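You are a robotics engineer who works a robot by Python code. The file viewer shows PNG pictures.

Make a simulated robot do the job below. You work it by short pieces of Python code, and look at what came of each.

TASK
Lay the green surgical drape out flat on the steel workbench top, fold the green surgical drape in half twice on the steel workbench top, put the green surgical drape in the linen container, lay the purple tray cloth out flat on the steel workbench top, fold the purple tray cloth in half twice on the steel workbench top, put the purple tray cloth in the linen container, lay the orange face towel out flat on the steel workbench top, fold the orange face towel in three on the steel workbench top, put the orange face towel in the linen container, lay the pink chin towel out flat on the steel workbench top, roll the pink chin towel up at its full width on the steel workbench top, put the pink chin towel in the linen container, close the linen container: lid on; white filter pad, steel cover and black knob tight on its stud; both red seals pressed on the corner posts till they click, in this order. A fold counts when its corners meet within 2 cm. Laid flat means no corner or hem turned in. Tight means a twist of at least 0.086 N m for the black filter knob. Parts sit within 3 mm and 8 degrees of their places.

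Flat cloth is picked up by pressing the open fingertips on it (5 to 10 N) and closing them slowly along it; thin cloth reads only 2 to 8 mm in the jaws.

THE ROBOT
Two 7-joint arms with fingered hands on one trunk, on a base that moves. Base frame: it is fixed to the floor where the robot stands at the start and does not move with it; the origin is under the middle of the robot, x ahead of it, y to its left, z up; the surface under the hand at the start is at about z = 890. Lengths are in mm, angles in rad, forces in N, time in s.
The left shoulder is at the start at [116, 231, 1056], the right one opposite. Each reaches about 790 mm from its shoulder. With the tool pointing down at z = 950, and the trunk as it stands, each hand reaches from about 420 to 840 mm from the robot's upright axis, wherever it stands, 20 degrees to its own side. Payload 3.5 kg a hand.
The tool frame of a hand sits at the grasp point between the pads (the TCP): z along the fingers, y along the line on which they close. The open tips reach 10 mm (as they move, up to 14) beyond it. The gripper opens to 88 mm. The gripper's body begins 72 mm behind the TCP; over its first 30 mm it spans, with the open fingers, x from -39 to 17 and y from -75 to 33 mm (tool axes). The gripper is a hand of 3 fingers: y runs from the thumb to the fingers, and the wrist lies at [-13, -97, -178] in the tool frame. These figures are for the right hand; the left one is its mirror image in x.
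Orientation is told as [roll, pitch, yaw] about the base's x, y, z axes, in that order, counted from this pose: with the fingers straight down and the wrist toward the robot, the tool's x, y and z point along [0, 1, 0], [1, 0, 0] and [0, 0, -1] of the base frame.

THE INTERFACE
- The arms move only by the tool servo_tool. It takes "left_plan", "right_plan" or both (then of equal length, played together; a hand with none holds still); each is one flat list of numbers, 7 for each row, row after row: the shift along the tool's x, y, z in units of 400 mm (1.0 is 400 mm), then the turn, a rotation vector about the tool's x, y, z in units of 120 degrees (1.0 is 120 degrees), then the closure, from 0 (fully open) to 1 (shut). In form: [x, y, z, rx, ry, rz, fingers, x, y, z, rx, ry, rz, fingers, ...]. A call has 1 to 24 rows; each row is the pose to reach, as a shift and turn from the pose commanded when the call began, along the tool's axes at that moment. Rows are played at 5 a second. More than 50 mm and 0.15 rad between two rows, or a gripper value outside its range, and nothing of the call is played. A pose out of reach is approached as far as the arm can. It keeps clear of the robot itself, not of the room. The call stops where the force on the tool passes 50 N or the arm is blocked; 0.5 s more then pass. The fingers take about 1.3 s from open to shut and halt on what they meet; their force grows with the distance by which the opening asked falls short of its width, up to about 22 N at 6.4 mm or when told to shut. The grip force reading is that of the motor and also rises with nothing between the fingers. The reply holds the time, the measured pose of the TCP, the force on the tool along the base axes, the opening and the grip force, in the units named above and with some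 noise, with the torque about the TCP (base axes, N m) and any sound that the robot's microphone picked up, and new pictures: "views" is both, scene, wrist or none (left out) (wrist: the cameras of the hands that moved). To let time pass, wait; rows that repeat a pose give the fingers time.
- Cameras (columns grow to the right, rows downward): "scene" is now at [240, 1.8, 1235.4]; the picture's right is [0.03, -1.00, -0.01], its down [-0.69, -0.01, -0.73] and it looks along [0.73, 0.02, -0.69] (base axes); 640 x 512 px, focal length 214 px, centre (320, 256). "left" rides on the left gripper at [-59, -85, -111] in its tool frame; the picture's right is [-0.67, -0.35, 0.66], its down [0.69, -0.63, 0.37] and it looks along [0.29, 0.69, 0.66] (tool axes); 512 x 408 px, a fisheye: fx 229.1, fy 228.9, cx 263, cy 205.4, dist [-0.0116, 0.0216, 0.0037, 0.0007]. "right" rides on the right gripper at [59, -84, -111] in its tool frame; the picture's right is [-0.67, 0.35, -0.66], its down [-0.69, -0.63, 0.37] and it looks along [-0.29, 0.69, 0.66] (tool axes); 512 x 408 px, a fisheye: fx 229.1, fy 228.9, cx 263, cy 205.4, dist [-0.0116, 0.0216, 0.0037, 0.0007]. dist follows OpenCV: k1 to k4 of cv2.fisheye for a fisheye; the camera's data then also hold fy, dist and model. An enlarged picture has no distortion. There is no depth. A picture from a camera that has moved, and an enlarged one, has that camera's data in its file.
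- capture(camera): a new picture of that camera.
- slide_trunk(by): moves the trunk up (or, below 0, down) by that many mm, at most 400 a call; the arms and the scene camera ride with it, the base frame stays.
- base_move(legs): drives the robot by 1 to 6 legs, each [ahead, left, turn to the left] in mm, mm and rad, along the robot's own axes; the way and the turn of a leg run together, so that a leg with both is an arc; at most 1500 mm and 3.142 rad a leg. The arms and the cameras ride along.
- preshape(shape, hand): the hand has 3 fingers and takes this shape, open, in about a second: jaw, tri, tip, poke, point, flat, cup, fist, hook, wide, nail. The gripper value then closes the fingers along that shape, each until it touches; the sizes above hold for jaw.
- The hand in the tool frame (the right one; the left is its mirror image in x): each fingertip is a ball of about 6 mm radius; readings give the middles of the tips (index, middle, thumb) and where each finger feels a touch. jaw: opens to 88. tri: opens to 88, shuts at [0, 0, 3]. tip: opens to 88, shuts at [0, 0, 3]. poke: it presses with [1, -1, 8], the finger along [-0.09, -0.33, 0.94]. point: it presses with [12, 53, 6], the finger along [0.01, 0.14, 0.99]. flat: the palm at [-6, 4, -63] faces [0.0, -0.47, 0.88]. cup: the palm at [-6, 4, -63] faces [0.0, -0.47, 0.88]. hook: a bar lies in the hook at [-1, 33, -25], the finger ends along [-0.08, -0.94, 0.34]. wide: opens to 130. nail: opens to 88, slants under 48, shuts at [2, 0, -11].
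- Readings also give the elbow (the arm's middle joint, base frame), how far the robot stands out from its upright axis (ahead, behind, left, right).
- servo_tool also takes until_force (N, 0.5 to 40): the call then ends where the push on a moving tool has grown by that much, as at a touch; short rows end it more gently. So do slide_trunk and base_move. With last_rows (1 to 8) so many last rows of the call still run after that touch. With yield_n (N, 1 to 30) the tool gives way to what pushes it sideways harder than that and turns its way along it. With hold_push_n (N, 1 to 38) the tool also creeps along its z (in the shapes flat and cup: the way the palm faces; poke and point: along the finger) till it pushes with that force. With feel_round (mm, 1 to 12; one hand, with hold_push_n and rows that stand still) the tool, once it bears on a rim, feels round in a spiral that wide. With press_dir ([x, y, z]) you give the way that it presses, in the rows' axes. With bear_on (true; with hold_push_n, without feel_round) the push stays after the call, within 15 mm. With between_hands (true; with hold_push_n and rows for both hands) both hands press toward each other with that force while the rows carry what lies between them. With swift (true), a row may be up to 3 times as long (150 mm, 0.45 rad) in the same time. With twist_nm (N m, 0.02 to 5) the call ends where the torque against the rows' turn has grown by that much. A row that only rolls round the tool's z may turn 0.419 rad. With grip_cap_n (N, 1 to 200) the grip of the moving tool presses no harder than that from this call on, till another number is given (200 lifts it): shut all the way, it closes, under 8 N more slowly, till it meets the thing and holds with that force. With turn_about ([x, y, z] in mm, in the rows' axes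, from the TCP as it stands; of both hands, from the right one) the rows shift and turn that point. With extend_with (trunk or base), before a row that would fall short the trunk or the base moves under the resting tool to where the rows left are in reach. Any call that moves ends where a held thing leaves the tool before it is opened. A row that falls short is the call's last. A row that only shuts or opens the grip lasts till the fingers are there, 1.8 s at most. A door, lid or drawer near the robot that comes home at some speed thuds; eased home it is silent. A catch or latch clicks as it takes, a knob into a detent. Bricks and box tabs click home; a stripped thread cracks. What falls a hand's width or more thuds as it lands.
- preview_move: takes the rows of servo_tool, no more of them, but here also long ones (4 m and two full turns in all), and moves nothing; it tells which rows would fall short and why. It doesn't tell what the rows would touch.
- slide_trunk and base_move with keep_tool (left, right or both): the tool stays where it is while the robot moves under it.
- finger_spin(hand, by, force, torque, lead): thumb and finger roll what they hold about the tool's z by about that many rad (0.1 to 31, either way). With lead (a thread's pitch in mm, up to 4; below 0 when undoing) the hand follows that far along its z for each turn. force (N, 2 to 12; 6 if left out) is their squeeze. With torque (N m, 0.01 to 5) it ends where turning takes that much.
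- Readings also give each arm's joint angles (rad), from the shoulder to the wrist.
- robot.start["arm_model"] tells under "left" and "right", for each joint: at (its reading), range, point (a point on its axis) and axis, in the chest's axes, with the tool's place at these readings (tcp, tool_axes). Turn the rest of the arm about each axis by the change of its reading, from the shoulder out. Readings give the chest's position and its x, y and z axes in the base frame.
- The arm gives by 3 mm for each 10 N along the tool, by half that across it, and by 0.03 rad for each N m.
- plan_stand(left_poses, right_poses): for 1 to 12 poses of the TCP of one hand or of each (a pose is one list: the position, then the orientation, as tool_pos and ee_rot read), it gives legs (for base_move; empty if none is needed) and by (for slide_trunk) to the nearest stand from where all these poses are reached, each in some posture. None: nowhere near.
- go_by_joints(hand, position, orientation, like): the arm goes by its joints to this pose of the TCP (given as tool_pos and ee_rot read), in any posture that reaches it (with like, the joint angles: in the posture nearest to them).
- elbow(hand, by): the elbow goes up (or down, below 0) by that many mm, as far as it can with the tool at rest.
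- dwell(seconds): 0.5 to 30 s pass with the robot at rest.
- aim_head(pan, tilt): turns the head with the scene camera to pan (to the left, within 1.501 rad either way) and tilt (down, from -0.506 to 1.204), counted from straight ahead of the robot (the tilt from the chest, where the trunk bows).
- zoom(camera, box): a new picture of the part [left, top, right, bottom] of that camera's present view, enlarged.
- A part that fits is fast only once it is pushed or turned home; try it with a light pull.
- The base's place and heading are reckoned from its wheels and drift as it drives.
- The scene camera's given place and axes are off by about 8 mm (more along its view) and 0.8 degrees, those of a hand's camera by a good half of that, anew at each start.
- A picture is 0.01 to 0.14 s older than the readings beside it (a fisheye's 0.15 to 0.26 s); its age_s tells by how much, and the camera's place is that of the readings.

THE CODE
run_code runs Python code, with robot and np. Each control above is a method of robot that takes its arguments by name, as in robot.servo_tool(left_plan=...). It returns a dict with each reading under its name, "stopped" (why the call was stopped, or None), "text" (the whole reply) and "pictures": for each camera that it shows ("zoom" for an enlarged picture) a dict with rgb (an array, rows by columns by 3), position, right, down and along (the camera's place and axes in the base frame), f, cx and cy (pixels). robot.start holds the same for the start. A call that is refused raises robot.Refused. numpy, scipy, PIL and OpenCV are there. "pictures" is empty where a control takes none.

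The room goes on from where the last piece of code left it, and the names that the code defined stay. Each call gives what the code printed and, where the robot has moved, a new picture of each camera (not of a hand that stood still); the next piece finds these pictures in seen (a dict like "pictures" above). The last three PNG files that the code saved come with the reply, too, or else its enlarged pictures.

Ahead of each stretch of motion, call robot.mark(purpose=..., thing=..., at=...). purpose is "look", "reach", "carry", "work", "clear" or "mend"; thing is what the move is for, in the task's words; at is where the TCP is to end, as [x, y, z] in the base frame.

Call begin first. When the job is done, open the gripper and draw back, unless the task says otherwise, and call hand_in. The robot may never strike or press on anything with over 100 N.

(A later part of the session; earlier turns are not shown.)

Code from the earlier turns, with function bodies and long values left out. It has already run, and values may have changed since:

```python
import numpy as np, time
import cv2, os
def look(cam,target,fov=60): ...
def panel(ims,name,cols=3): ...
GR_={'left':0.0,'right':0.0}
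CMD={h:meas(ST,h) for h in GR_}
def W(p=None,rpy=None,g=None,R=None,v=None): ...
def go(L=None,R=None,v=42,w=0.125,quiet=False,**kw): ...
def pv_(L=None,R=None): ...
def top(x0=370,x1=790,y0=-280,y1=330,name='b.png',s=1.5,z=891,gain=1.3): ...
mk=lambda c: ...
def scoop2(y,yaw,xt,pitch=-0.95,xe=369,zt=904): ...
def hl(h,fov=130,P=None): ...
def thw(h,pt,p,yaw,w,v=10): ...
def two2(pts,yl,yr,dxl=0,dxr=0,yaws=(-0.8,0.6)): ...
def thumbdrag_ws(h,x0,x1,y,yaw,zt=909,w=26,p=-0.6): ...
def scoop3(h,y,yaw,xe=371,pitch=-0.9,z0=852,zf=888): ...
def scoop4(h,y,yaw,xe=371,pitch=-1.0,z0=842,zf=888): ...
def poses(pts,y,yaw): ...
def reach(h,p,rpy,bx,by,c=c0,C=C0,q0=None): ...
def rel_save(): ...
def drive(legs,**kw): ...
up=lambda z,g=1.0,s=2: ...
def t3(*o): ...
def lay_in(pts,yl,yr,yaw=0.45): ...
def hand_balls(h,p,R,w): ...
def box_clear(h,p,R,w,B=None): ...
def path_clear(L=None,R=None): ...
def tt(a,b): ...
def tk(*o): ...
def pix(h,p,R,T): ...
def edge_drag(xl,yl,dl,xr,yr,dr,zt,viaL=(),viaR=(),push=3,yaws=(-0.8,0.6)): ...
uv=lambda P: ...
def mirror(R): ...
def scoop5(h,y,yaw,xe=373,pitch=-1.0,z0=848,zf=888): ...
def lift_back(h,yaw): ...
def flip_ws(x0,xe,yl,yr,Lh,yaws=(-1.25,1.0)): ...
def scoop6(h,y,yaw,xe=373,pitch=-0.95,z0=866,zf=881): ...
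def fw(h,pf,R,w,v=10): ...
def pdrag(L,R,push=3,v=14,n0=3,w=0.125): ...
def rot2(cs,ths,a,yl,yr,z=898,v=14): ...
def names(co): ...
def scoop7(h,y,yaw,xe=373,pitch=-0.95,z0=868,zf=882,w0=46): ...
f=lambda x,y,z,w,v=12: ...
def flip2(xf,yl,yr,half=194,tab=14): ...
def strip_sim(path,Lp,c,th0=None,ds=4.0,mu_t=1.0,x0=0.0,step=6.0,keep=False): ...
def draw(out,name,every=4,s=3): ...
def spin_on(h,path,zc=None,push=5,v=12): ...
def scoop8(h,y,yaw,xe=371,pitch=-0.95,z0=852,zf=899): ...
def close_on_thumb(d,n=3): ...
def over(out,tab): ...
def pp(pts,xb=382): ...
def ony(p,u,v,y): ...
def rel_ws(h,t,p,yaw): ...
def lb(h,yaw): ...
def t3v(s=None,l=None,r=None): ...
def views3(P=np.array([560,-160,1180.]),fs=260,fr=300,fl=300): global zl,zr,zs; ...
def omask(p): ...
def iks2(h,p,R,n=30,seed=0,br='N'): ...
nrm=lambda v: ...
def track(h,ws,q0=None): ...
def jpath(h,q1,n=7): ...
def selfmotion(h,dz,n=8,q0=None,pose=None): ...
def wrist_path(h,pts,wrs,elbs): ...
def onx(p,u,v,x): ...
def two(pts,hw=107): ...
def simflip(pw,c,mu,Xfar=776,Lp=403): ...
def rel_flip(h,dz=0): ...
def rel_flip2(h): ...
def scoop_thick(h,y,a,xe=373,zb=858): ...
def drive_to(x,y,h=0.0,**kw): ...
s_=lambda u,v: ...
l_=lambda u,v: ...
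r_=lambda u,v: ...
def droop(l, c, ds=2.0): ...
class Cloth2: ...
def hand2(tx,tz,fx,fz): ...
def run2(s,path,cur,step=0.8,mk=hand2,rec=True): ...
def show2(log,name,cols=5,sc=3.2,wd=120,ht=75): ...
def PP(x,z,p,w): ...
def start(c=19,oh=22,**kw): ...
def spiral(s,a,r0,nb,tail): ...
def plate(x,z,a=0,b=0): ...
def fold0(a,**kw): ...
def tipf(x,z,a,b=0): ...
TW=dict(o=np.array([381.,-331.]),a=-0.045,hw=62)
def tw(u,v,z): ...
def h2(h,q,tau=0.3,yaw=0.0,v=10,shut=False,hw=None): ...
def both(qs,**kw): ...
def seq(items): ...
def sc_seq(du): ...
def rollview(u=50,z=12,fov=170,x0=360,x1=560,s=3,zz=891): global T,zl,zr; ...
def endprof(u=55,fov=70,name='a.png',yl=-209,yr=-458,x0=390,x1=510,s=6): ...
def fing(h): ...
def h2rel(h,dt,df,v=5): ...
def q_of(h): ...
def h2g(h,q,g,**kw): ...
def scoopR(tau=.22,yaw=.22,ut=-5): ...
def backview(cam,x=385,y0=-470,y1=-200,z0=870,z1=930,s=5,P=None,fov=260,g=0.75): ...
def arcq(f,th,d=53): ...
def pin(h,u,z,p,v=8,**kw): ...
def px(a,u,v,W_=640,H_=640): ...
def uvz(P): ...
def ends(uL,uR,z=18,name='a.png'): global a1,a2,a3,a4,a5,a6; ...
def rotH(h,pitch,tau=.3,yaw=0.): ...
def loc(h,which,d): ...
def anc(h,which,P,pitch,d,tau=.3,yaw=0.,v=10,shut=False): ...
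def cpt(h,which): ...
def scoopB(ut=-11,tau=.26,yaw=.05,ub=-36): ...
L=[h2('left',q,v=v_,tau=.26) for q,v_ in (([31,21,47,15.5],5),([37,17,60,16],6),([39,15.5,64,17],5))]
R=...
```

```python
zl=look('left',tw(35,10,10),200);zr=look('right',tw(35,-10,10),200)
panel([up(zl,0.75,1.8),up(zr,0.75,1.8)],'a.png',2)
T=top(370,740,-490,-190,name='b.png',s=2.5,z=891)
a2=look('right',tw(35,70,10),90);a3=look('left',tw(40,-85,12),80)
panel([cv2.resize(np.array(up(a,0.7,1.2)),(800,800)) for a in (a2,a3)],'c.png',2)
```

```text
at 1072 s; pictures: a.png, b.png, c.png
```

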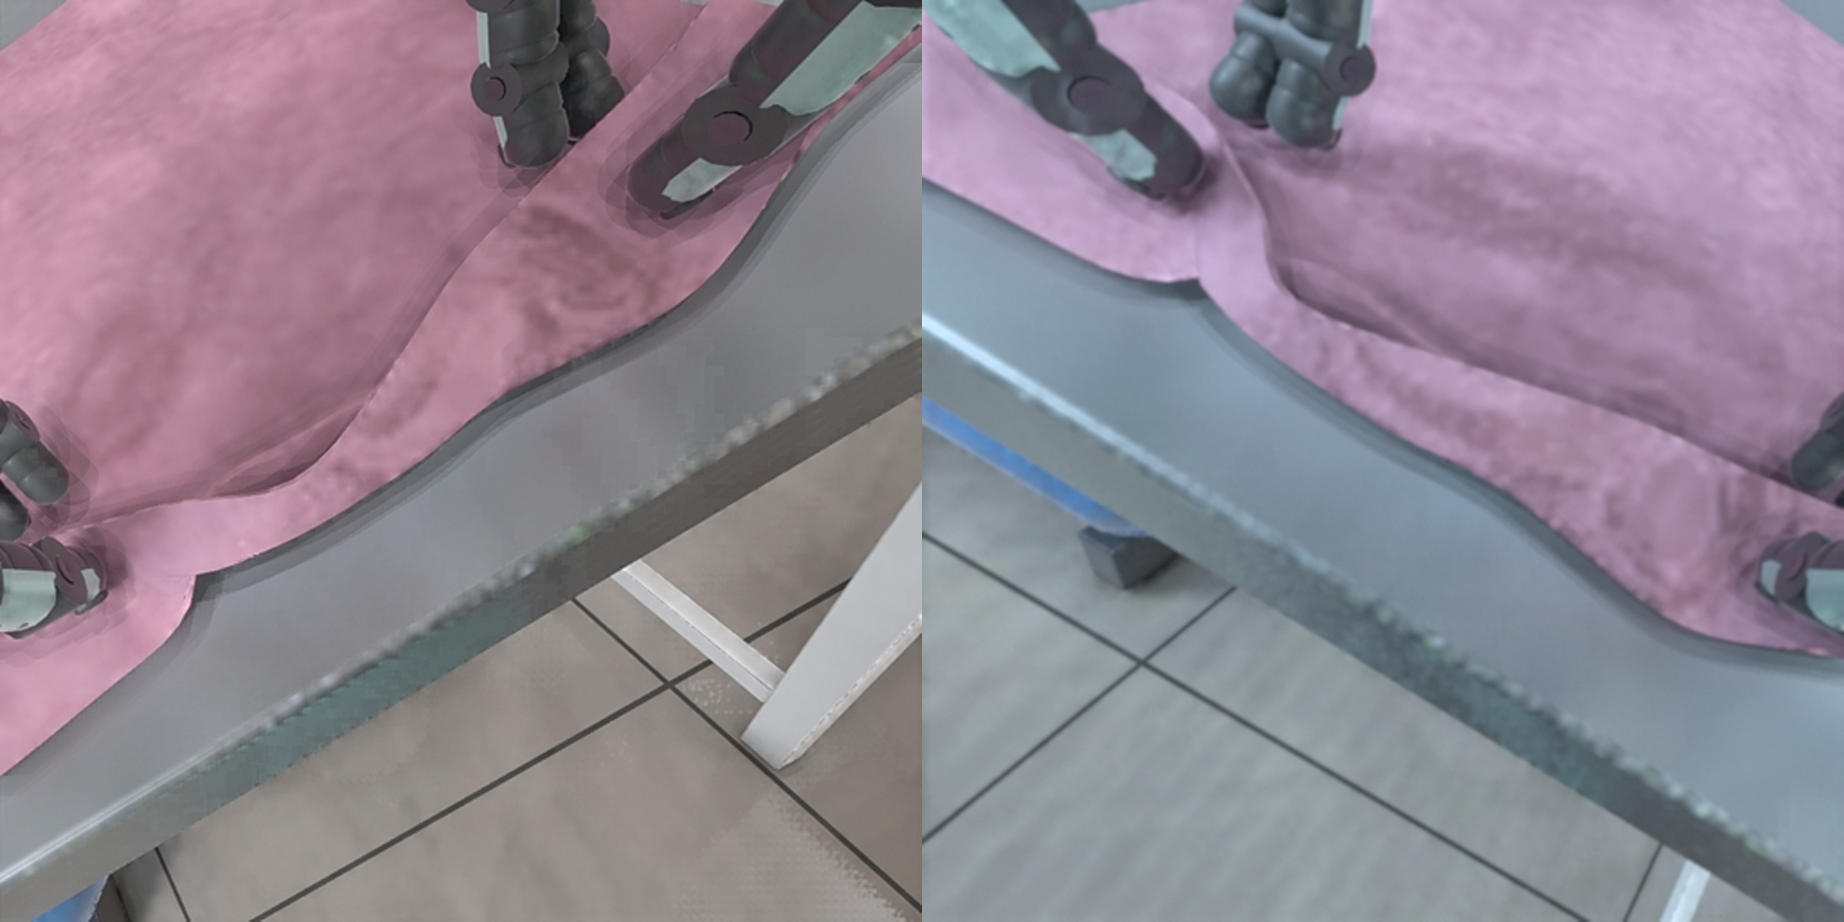

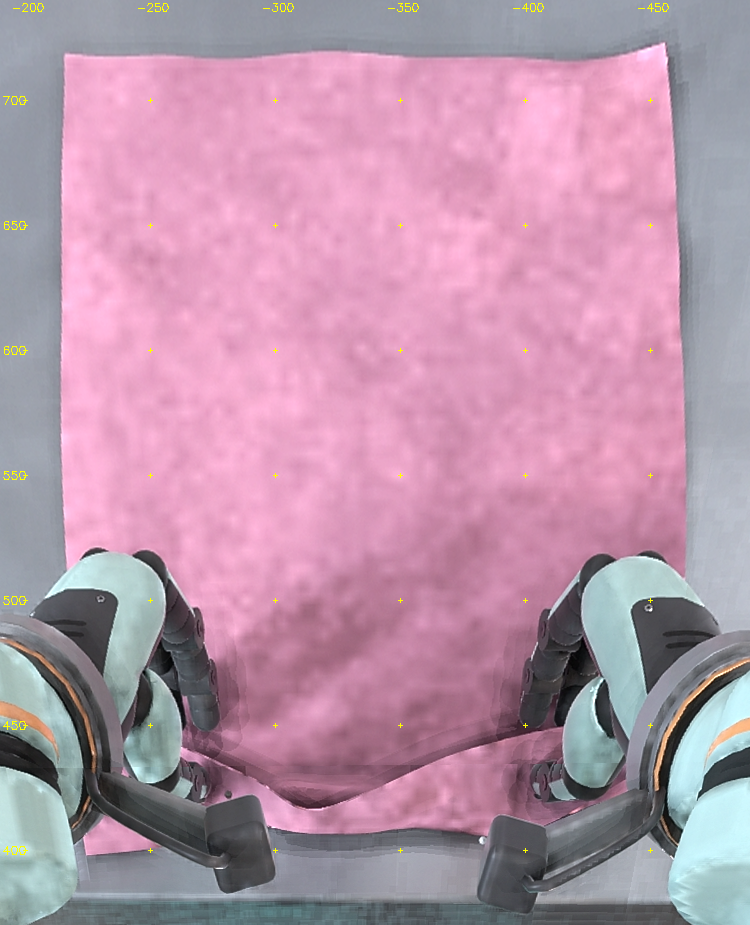

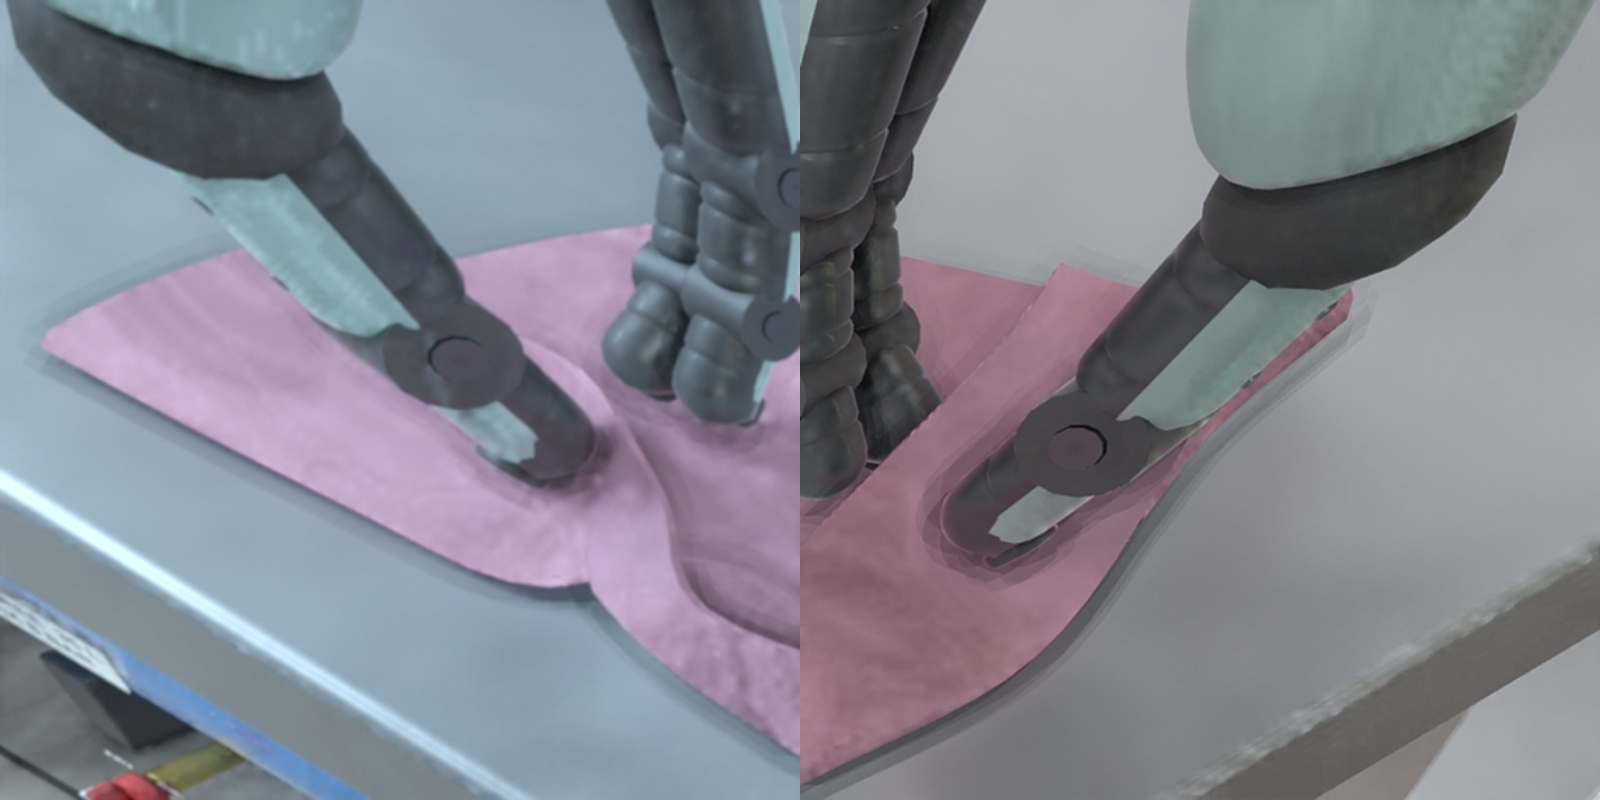

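```python
robot.mark(purpose='mend',thing='pink chin towel',at=tw(55,0,14).round().tolist())
gL,gR=GR_['left'],GR_['right']
L=[h2g('left',[43,15,67.5,19.5],gL,tau=.26,v=4),h2g('left',[44,11,68.5,16.5],gL,tau=.26,v=3)]
R=[h2g('right',[46,15,70.5,19.5],gR,tau=.26,v=4),h2g('right',[47,11,71.5,16.5],gR,tau=.26,v=3)]
r=go(L,R);print(fing('left'),fing('right'))
pL,RL=CMD['left'];pR,RR=CMD['right']
r=go([W(pL+[0,6,0],R=RL,v=2.5)],[W(pR+[0,-5,0],R=RR,v=2.5)]);print(fing('left'),fing('right'))
zl=look('left',tw(35,10,10),200);zr=look('right',tw(35,-10,10),200)
panel([up(zl,0.75,1.8),up(zr,0.75,1.8)],'a.png',2)
T=top(370,560,-490,-190,name='b.png',s=3,z=895)
```

```text
left joints allow a turn about the tool's z of: [1.222, -0.698] | right joints allow a turn about the tool's z of: [0.698, -1.222] | stops so far: 2
left [438.7, -266.7, 905.1] [-0.263, -0.218, 0.001] F [0.1, 0.2, 1.3] w 12.4 gf 0.0 elb [127.0, 8.0, 983.0] q [0.3, 0.4, -0.7, 2.02, 0.34, -1.4, 1.41] 
right [440.7, -406.5, 904.6] [0.262, -0.22, 0.001] F [0.7, 0.4, -0.4] w 11.2 gf 0.0 elb [98.0, -647.0, 968.0] q [0.2, 0.32, -0.56, 2.02, 0.35, -1.35, 1.2] 
[[69.1 64.8 16.8]
 [70.8 78.8 13.5]
 [46.3 69.9  9.7]] [[ 72.3 -62.1  15.7]
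 [ 73.1 -77.4  12.1]
 [ 47.9 -68.6  11. ]]
left joints allow a turn about the tool's z of: [1.222, -0.698] | right joints allow a turn about the tool's z of: [0.698, -1.047] | stops so far: 2
left [438.2, -260.7, 904.9] [-0.263, -0.218, 0.001] F [0.2, -1.3, 0.0] w 13.0 gf 0.0 elb [126.0, 11.0, 984.0] q [0.29, 0.42, -0.69, 2.02, 0.35, -1.39, 1.4] 
right [441.6, -411.7, 905.2] [0.264, -0.22, 0.001] F [-0.6, 1.7, 0.3] w 12.7 gf 0.1 elb [96.0, -651.0, 968.0] q [0.2, 0.33, -0.55, 2.03, 0.36, -1.35, 1.2] 
[[68.6 70.8 16.6]
 [70.3 84.8 13.3]
 [45.1 76.2 11.3]] [[ 73.2 -67.2  16.3]
 [ 74.  -82.6  12.7]
 [ 48.1 -73.4  11.9]]
at 1075 s; pictures: scene, right, left, a.png, b.png
```

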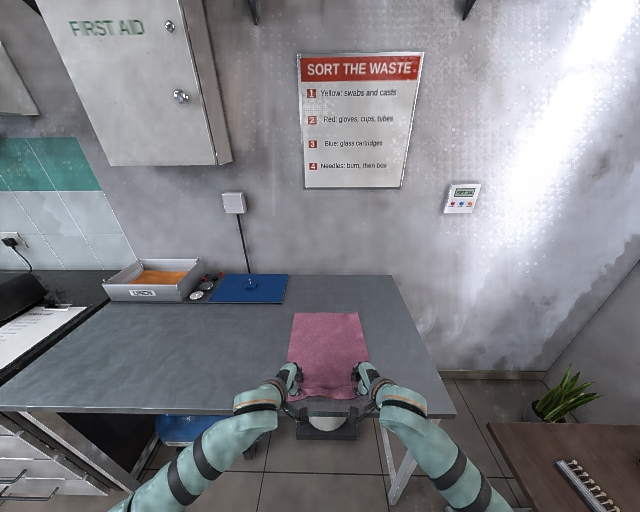

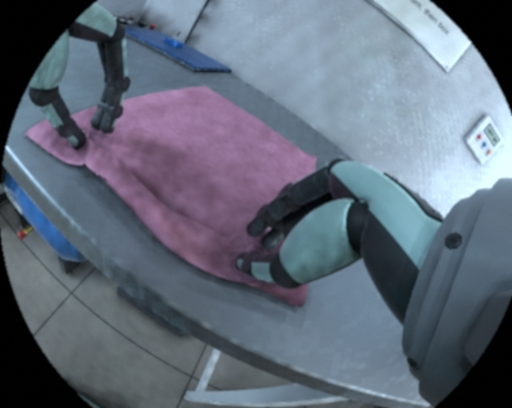

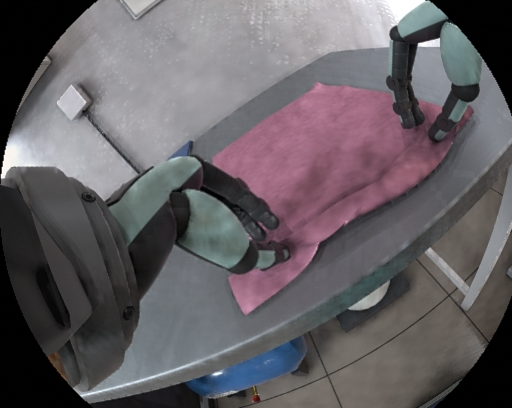

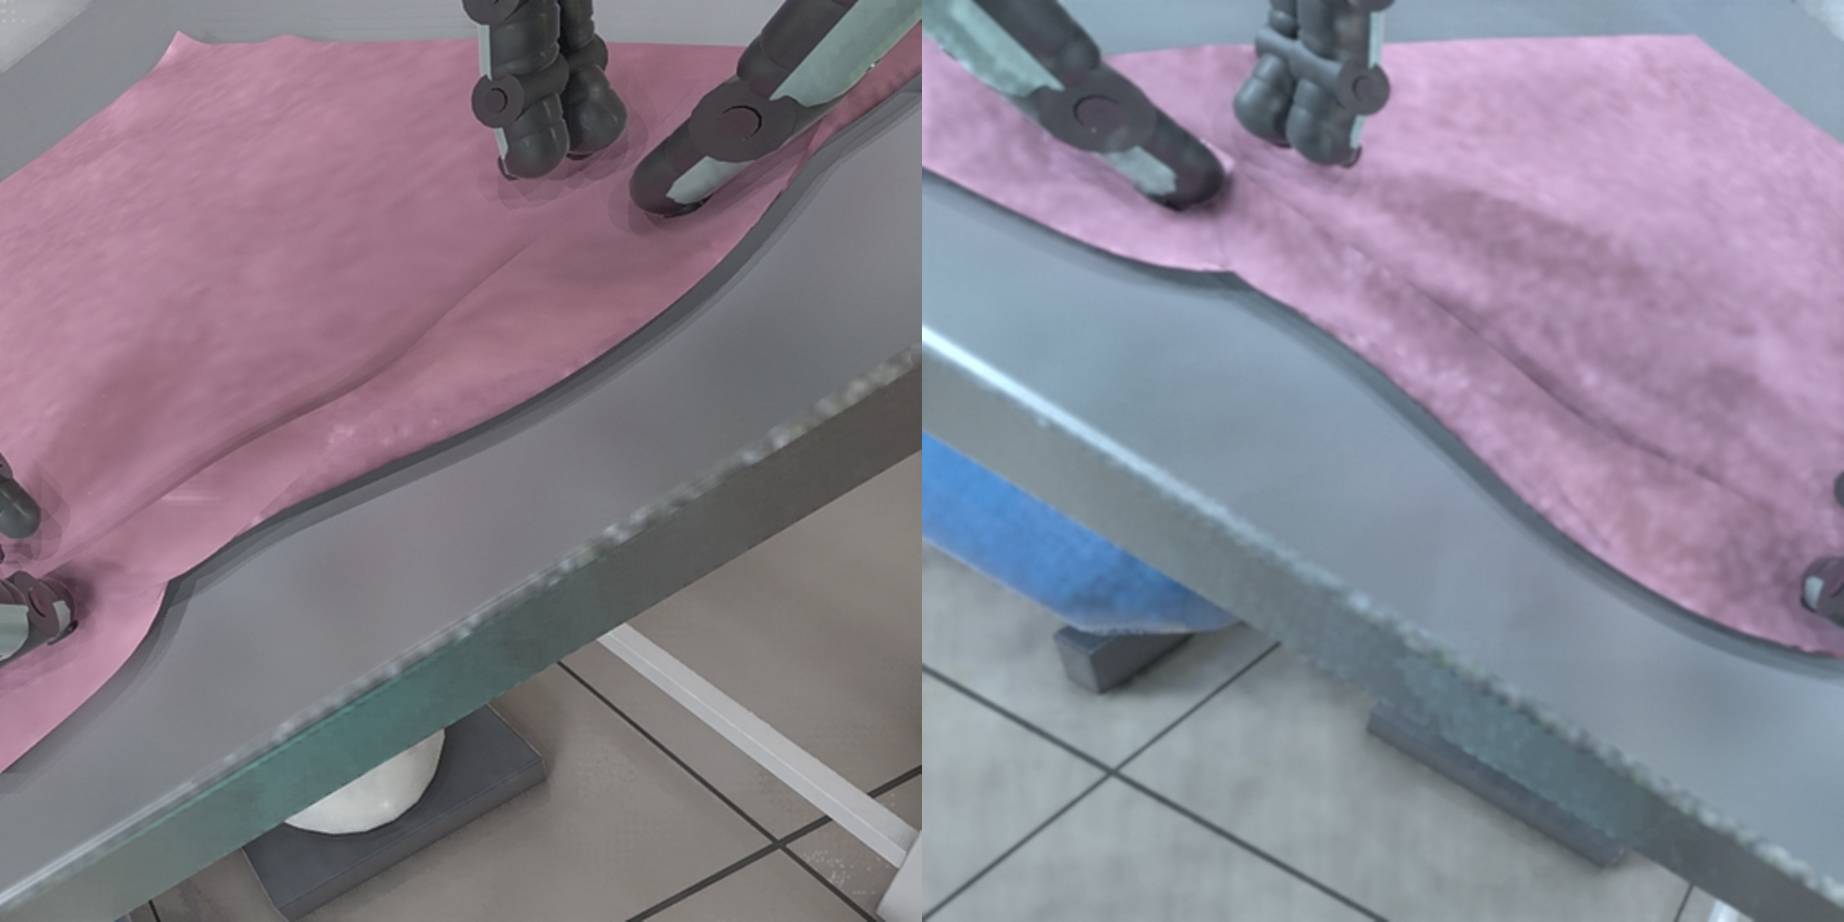

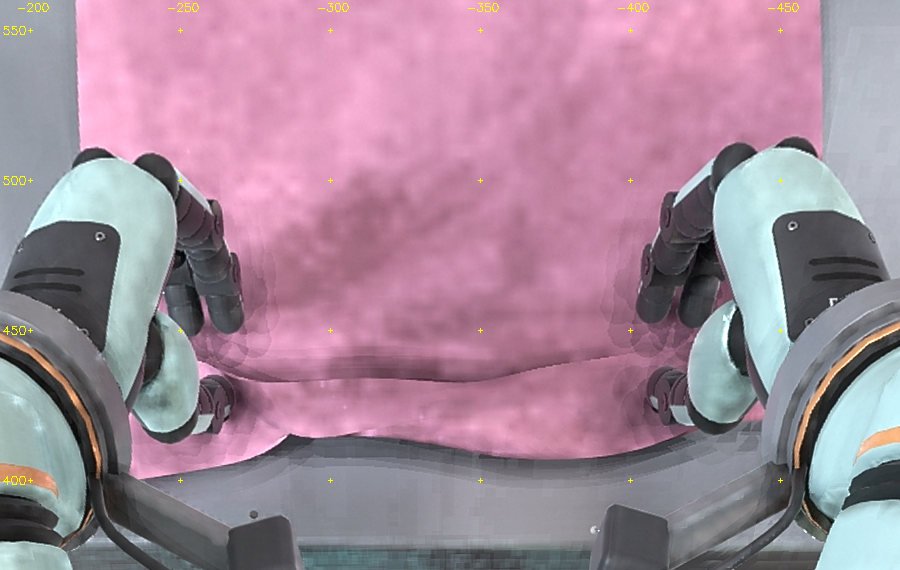

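```python
robot.mark(purpose='work',thing='pink chin towel',at=[395,-337,905])
ws={}
for h,dx,z1 in(('left',45,897.6),('right',52,896.8)):
    P=cpt(h,'mid');print(h,P)
    ws[h]=[anc(h,'mid',[P[0]+1,P[1],z1+3],0.1,25,.27,0,8),anc(h,'mid',[P[0]+1,P[1],z1],0.16,25,.27,0,3),anc(h,'mid',[P[0]-2,P[1],z1],0.16,25,.27,0,4),anc(h,'mid',[P[0]+1-dx,P[1],z1],0.16,25,.27,0,10)]
    for w_ in ws[h]: w_['g']=GR_[h]
r=go(ws['left'],ws['right']);print(fing('left'),fing('right'))
T=top(330,700,-490,-190,name='b.png',s=2.6,z=893)
zl=look('left',tw(0,0,5),230);zr=look('right',tw(0,0,5),230)
panel([up(zl,0.75,1.7),up(zr,0.75,1.7)],'a.png',2)
```

```text
left [ 450.  -253.8  903.1]
right [ 453.  -420.2  903.1]
left joints allow a turn about the tool's z of: [5.236, -0.698] | right joints allow a turn about the tool's z of: [0.524, -5.236] | stops so far: 2
left [395.8, -260.0, 903.2] [-0.264, 0.158, 0.004] F [-0.2, -0.3, 3.7] w 13.5 gf 0.0 elb [141.0, -8.0, 984.0] q [0.34, 0.35, -0.58, 2.04, 0.87, -1.86, 1.52] 
right [391.3, -413.5, 904.4] [0.274, 0.158, 0.005] F [0.8, 0.4, 3.0] w 13.1 gf 0.0 elb [108.0, -619.0, 962.0] q [0.22, 0.22, -0.43, 2.07, 0.83, -1.91, 1.33] 
[[25.7 71.6 10.6]
 [26.  85.5  7. ]
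 [ 1.9 76.8 14.3]] [[ 22.  -69.   10.9]
 [ 22.8 -83.5   8.2]
 [ -2.  -75.4  16. ]]
at 1078 s; pictures: scene, right, left, b.png, a.png
```

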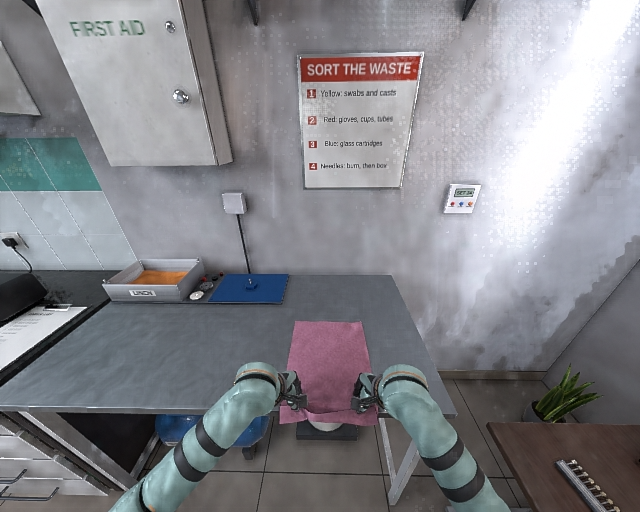

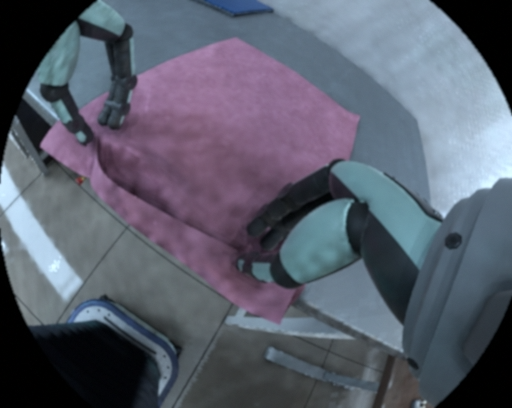

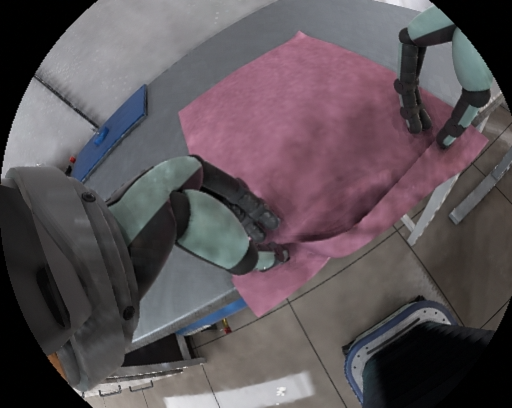

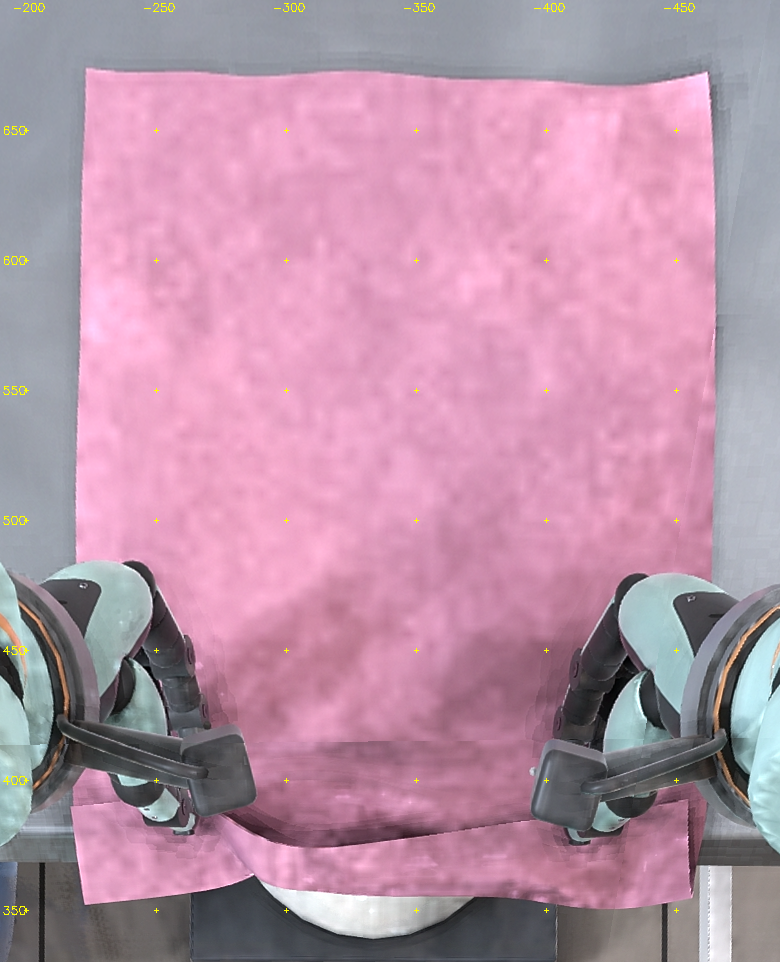

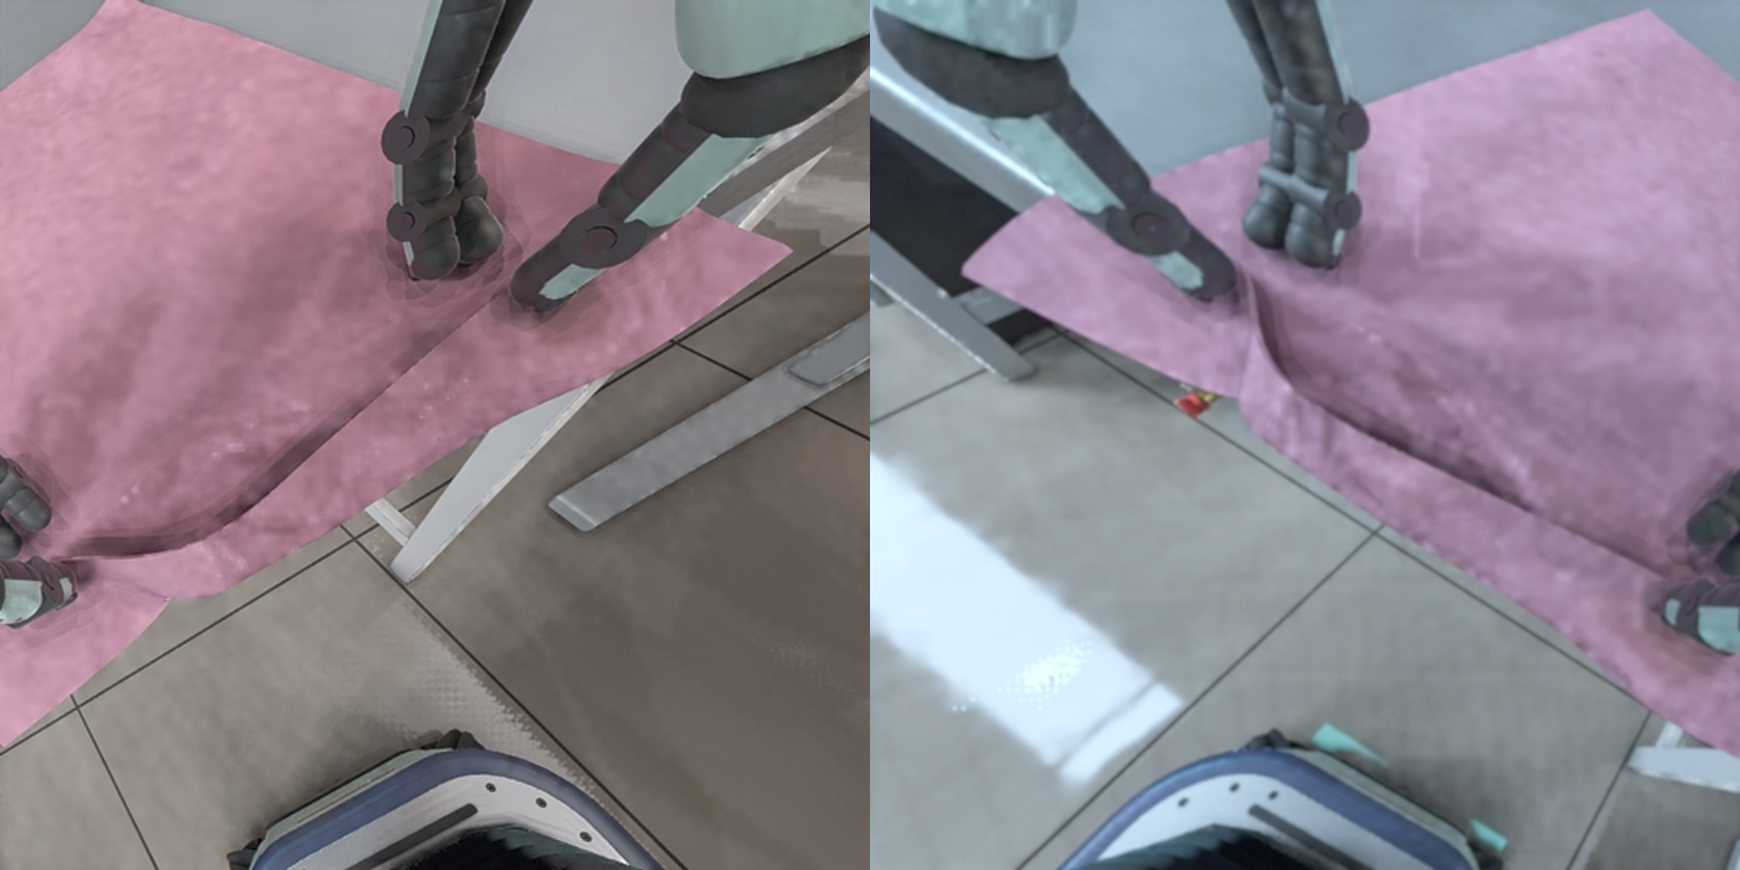

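```python
TW.update(o=np.array([381.,-338.0]),a=0.0,hw=74)
pL,RL=CMD['left'];pR,RR=CMD['right']
k2=dict(tau=.27)
path=[([5,17,28,23],6),([-12,16.5,10,24],9),([-37,11,6,17],9)]
L=[W(pL+[3,0,0],R=RL,v=4)]+[h2('left',q,v=v_,**k2) for q,v_ in path]
R=[W(pR+[7,0,0],R=RR,v=4)]+[h2('right',q,v=v_,**k2) for q,v_ in path]
L.append(h2g('left',[-37,5.5,6,11.3],L[-1]['g'],v=3,**k2));R.append(h2g('right',[-37,5,6,10.6],R[-1]['g'],v=3,**k2))
r=go(L,R);print(fing('left'),fing('right'))
T=top(330,480,-490,-190,name='b.png',s=3.3,z=893)
zl=look('left',tw(0,0,5),230);zr=look('right',tw(0,0,5),230)
panel([up(zl,0.75,1.7),up(zr,0.75,1.7)],'a.png',2)
```

```text
left joints allow a turn about the tool's z of: [1.396, -0.698] | right joints allow a turn about the tool's z of: [0.524, -1.222] | stops so far: 2
left [365.7, -262.8, 900.0] [-0.269, -0.134, -0.001] F [1.5, 0.1, 3.8] w 32.6 gf 0.1 elb [81.0, 15.0, 976.0] q [0.15, 0.43, -0.74, 2.2, 0.37, -1.53, 1.46] 
right [366.9, -412.2, 901.1] [0.271, -0.133, 0.005] F [0.6, -0.5, 1.9] w 30.4 gf 0.2 elb [45.0, -653.0, 962.0] q [0.03, 0.34, -0.59, 2.22, 0.38, -1.48, 1.24] 
[[  5.8  69.9  12.8]
 [  6.6  83.5   8.2]
 [-37.6  74.1   6.5]] [[  6.5 -68.8  12.2]
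 [  7.5 -81.4   9.2]
 [-34.9 -74.3   7.3]]
at 1082 s; pictures: scene, right, left, b.png, a.png
```

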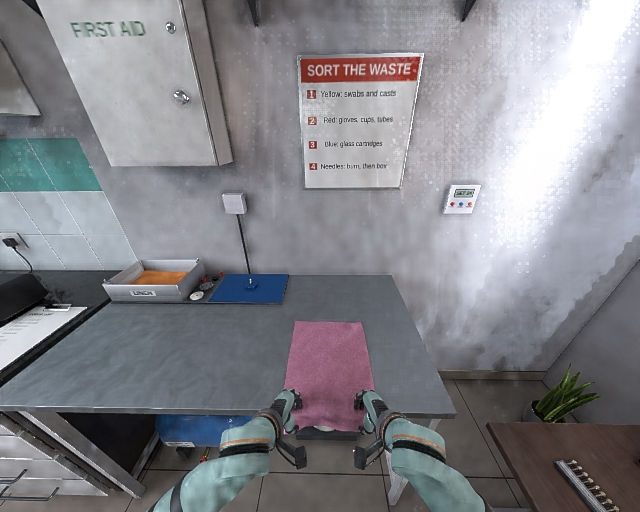

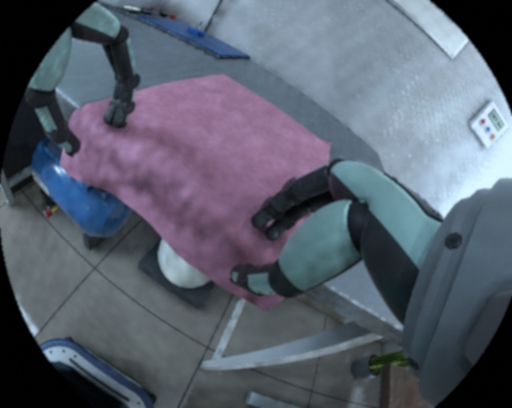

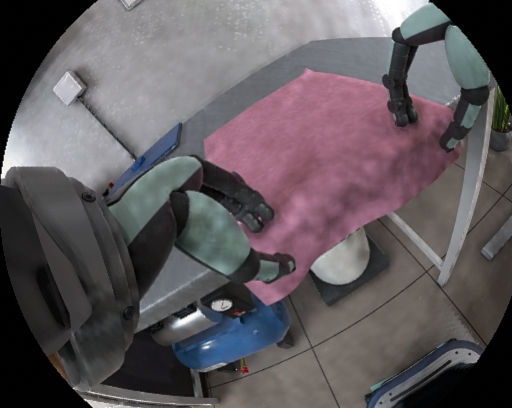

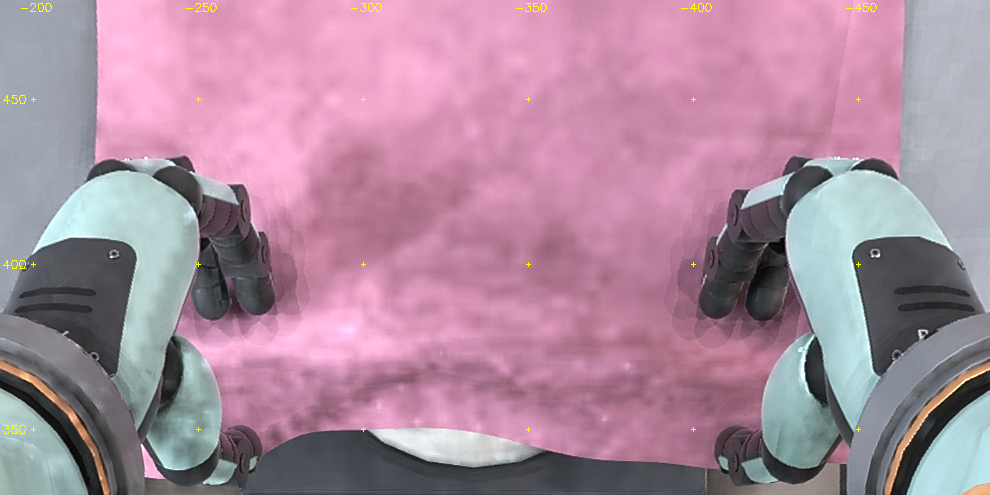

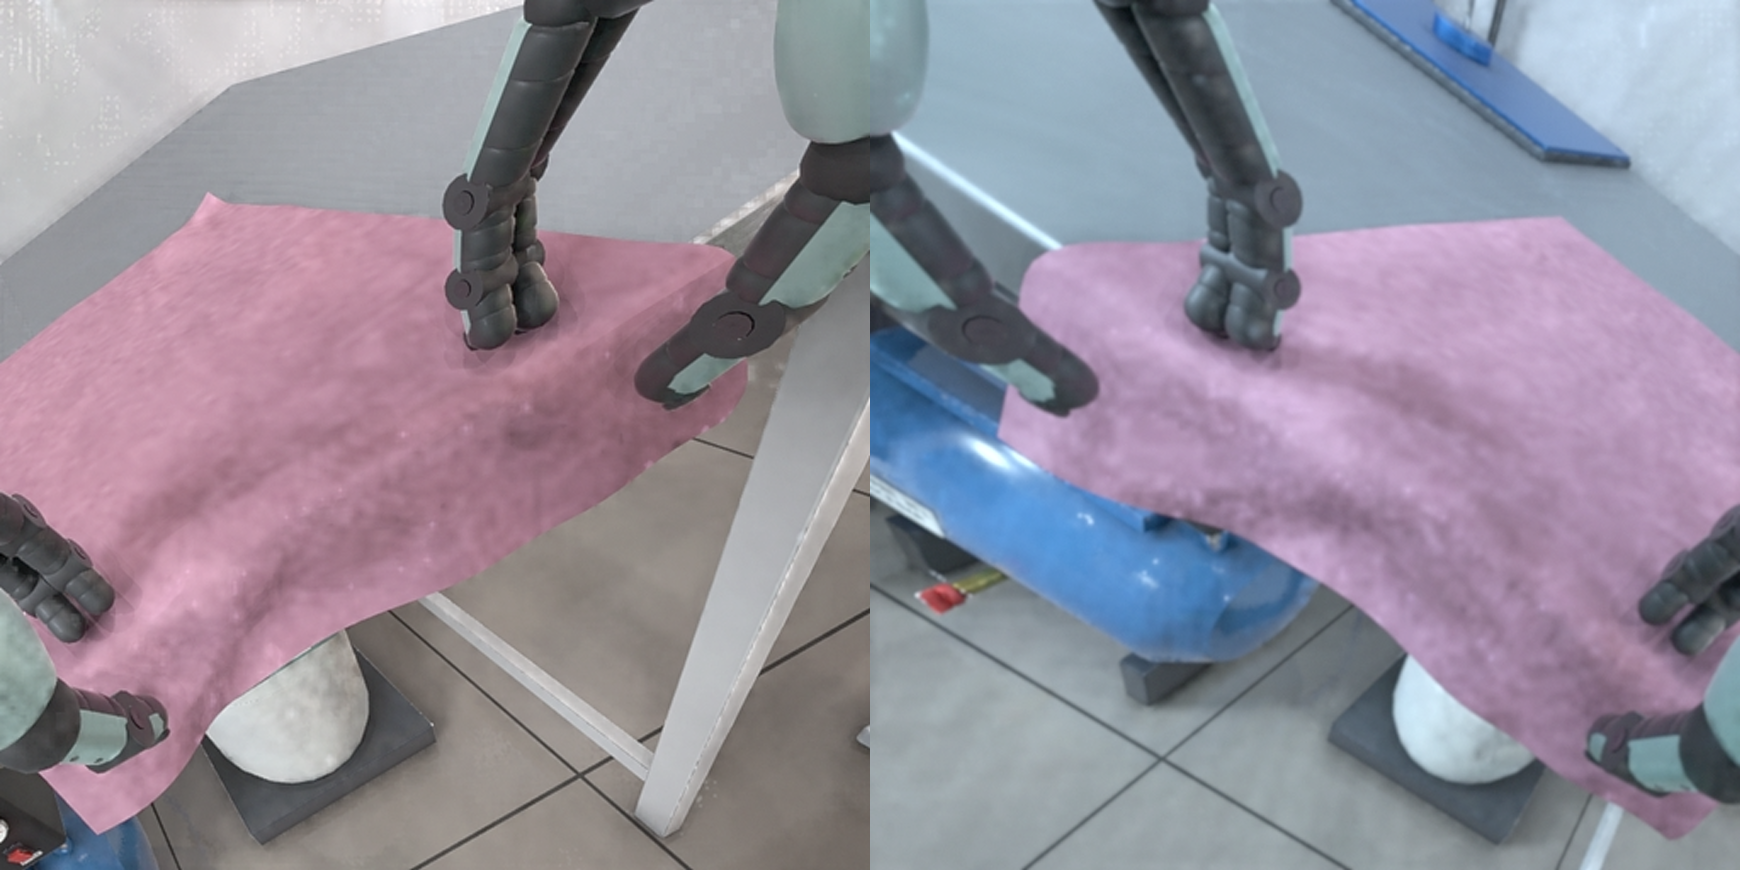

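```python
T=top(560,720,-490,-190,name='c.png',s=3,z=891)
im=T['im'].astype(int);m=(im[...,0]-im[...,1]>35)
def faredge(T,ys):
    im=T['im'].astype(int);m=(im[...,0]-im[...,1]>35);o=[]
    for y in ys:
        c=int((T['y1']-y)*T['s']);rr=np.where(m[:,c-3:c+4].mean(1)>0.5)[0];o.append(round(T['x1']-rr[0]/T['s'],1) if len(rr) else None)
    return o
fe=faredge(T,[-240,-272,-340,-408,-440]);print(fe)
robot.mark(purpose='mend',thing='pink chin towel',at=[402,-338,905])
ws={}
for h,xf,z1 in(('left',fe[1],897.4),('right',fe[3],896.8)):
    P=cpt(h,'mid');dx=358+354-xf;print(h,P,dx)
    ws[h]=[anc(h,'mid',[P[0]+6,P[1],z1],0.1,43,.27,0,8),anc(h,'mid',[P[0]+dx+1.5,P[1],z1],0.14,43,.27,0,9)]
    for w_ in ws[h]: w_['g']=GR_[h]
r=go(ws['left'],ws['right']);print(fing('left'),fing('right'))
T=top(330,730,-490,-190,name='b.png',s=2.5,z=890)
zl=look('left',tw(-10,0,0),230);zr=look('right',tw(-10,0,0),230)
panel([up(zl,0.75,1.7),up(zr,0.75,1.7)],'a.png',2)
```

```text
[np.float64(674.0), np.float64(673.3), np.float64(673.3), np.float64(669.7), np.float64(669.0)]
left [ 387.3 -255.4  897.8] 38.700000000000045
right [ 387.3 -420.6  897.1] 42.299999999999955
left joints allow a turn about the tool's z of: [5.236, -0.698] | right joints allow a turn about the tool's z of: [0.524, -5.236] | stops so far: 2
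left [407.0, -263.4, 905.5] [-0.269, 0.141, 0.003] F [0.1, -0.2, 5.2] w 32.2 gf 0.0 elb [143.0, -20.0, 977.0] q [0.34, 0.3, -0.55, 2.0, 0.83, -1.84, 1.46] 
right [410.8, -411.1, 905.6] [0.274, 0.135, 0.003] F [-0.9, 0.1, 4.0] w 30.7 gf 0.2 elb [117.0, -614.0, 963.0] q [0.25, 0.2, -0.4, 2.01, 0.8, -1.86, 1.27] 
[[46.9 69.4 12.5]
 [46.3 82.9  7.9]
 [ 3.3 73.4 18.3]] [[ 49.7 -67.7  11.2]
 [ 51.1 -81.6   8.1]
 [  8.5 -73.1  17.5]]
at 1084 s; pictures: scene, right, left, c.png, b.png, a.png
```

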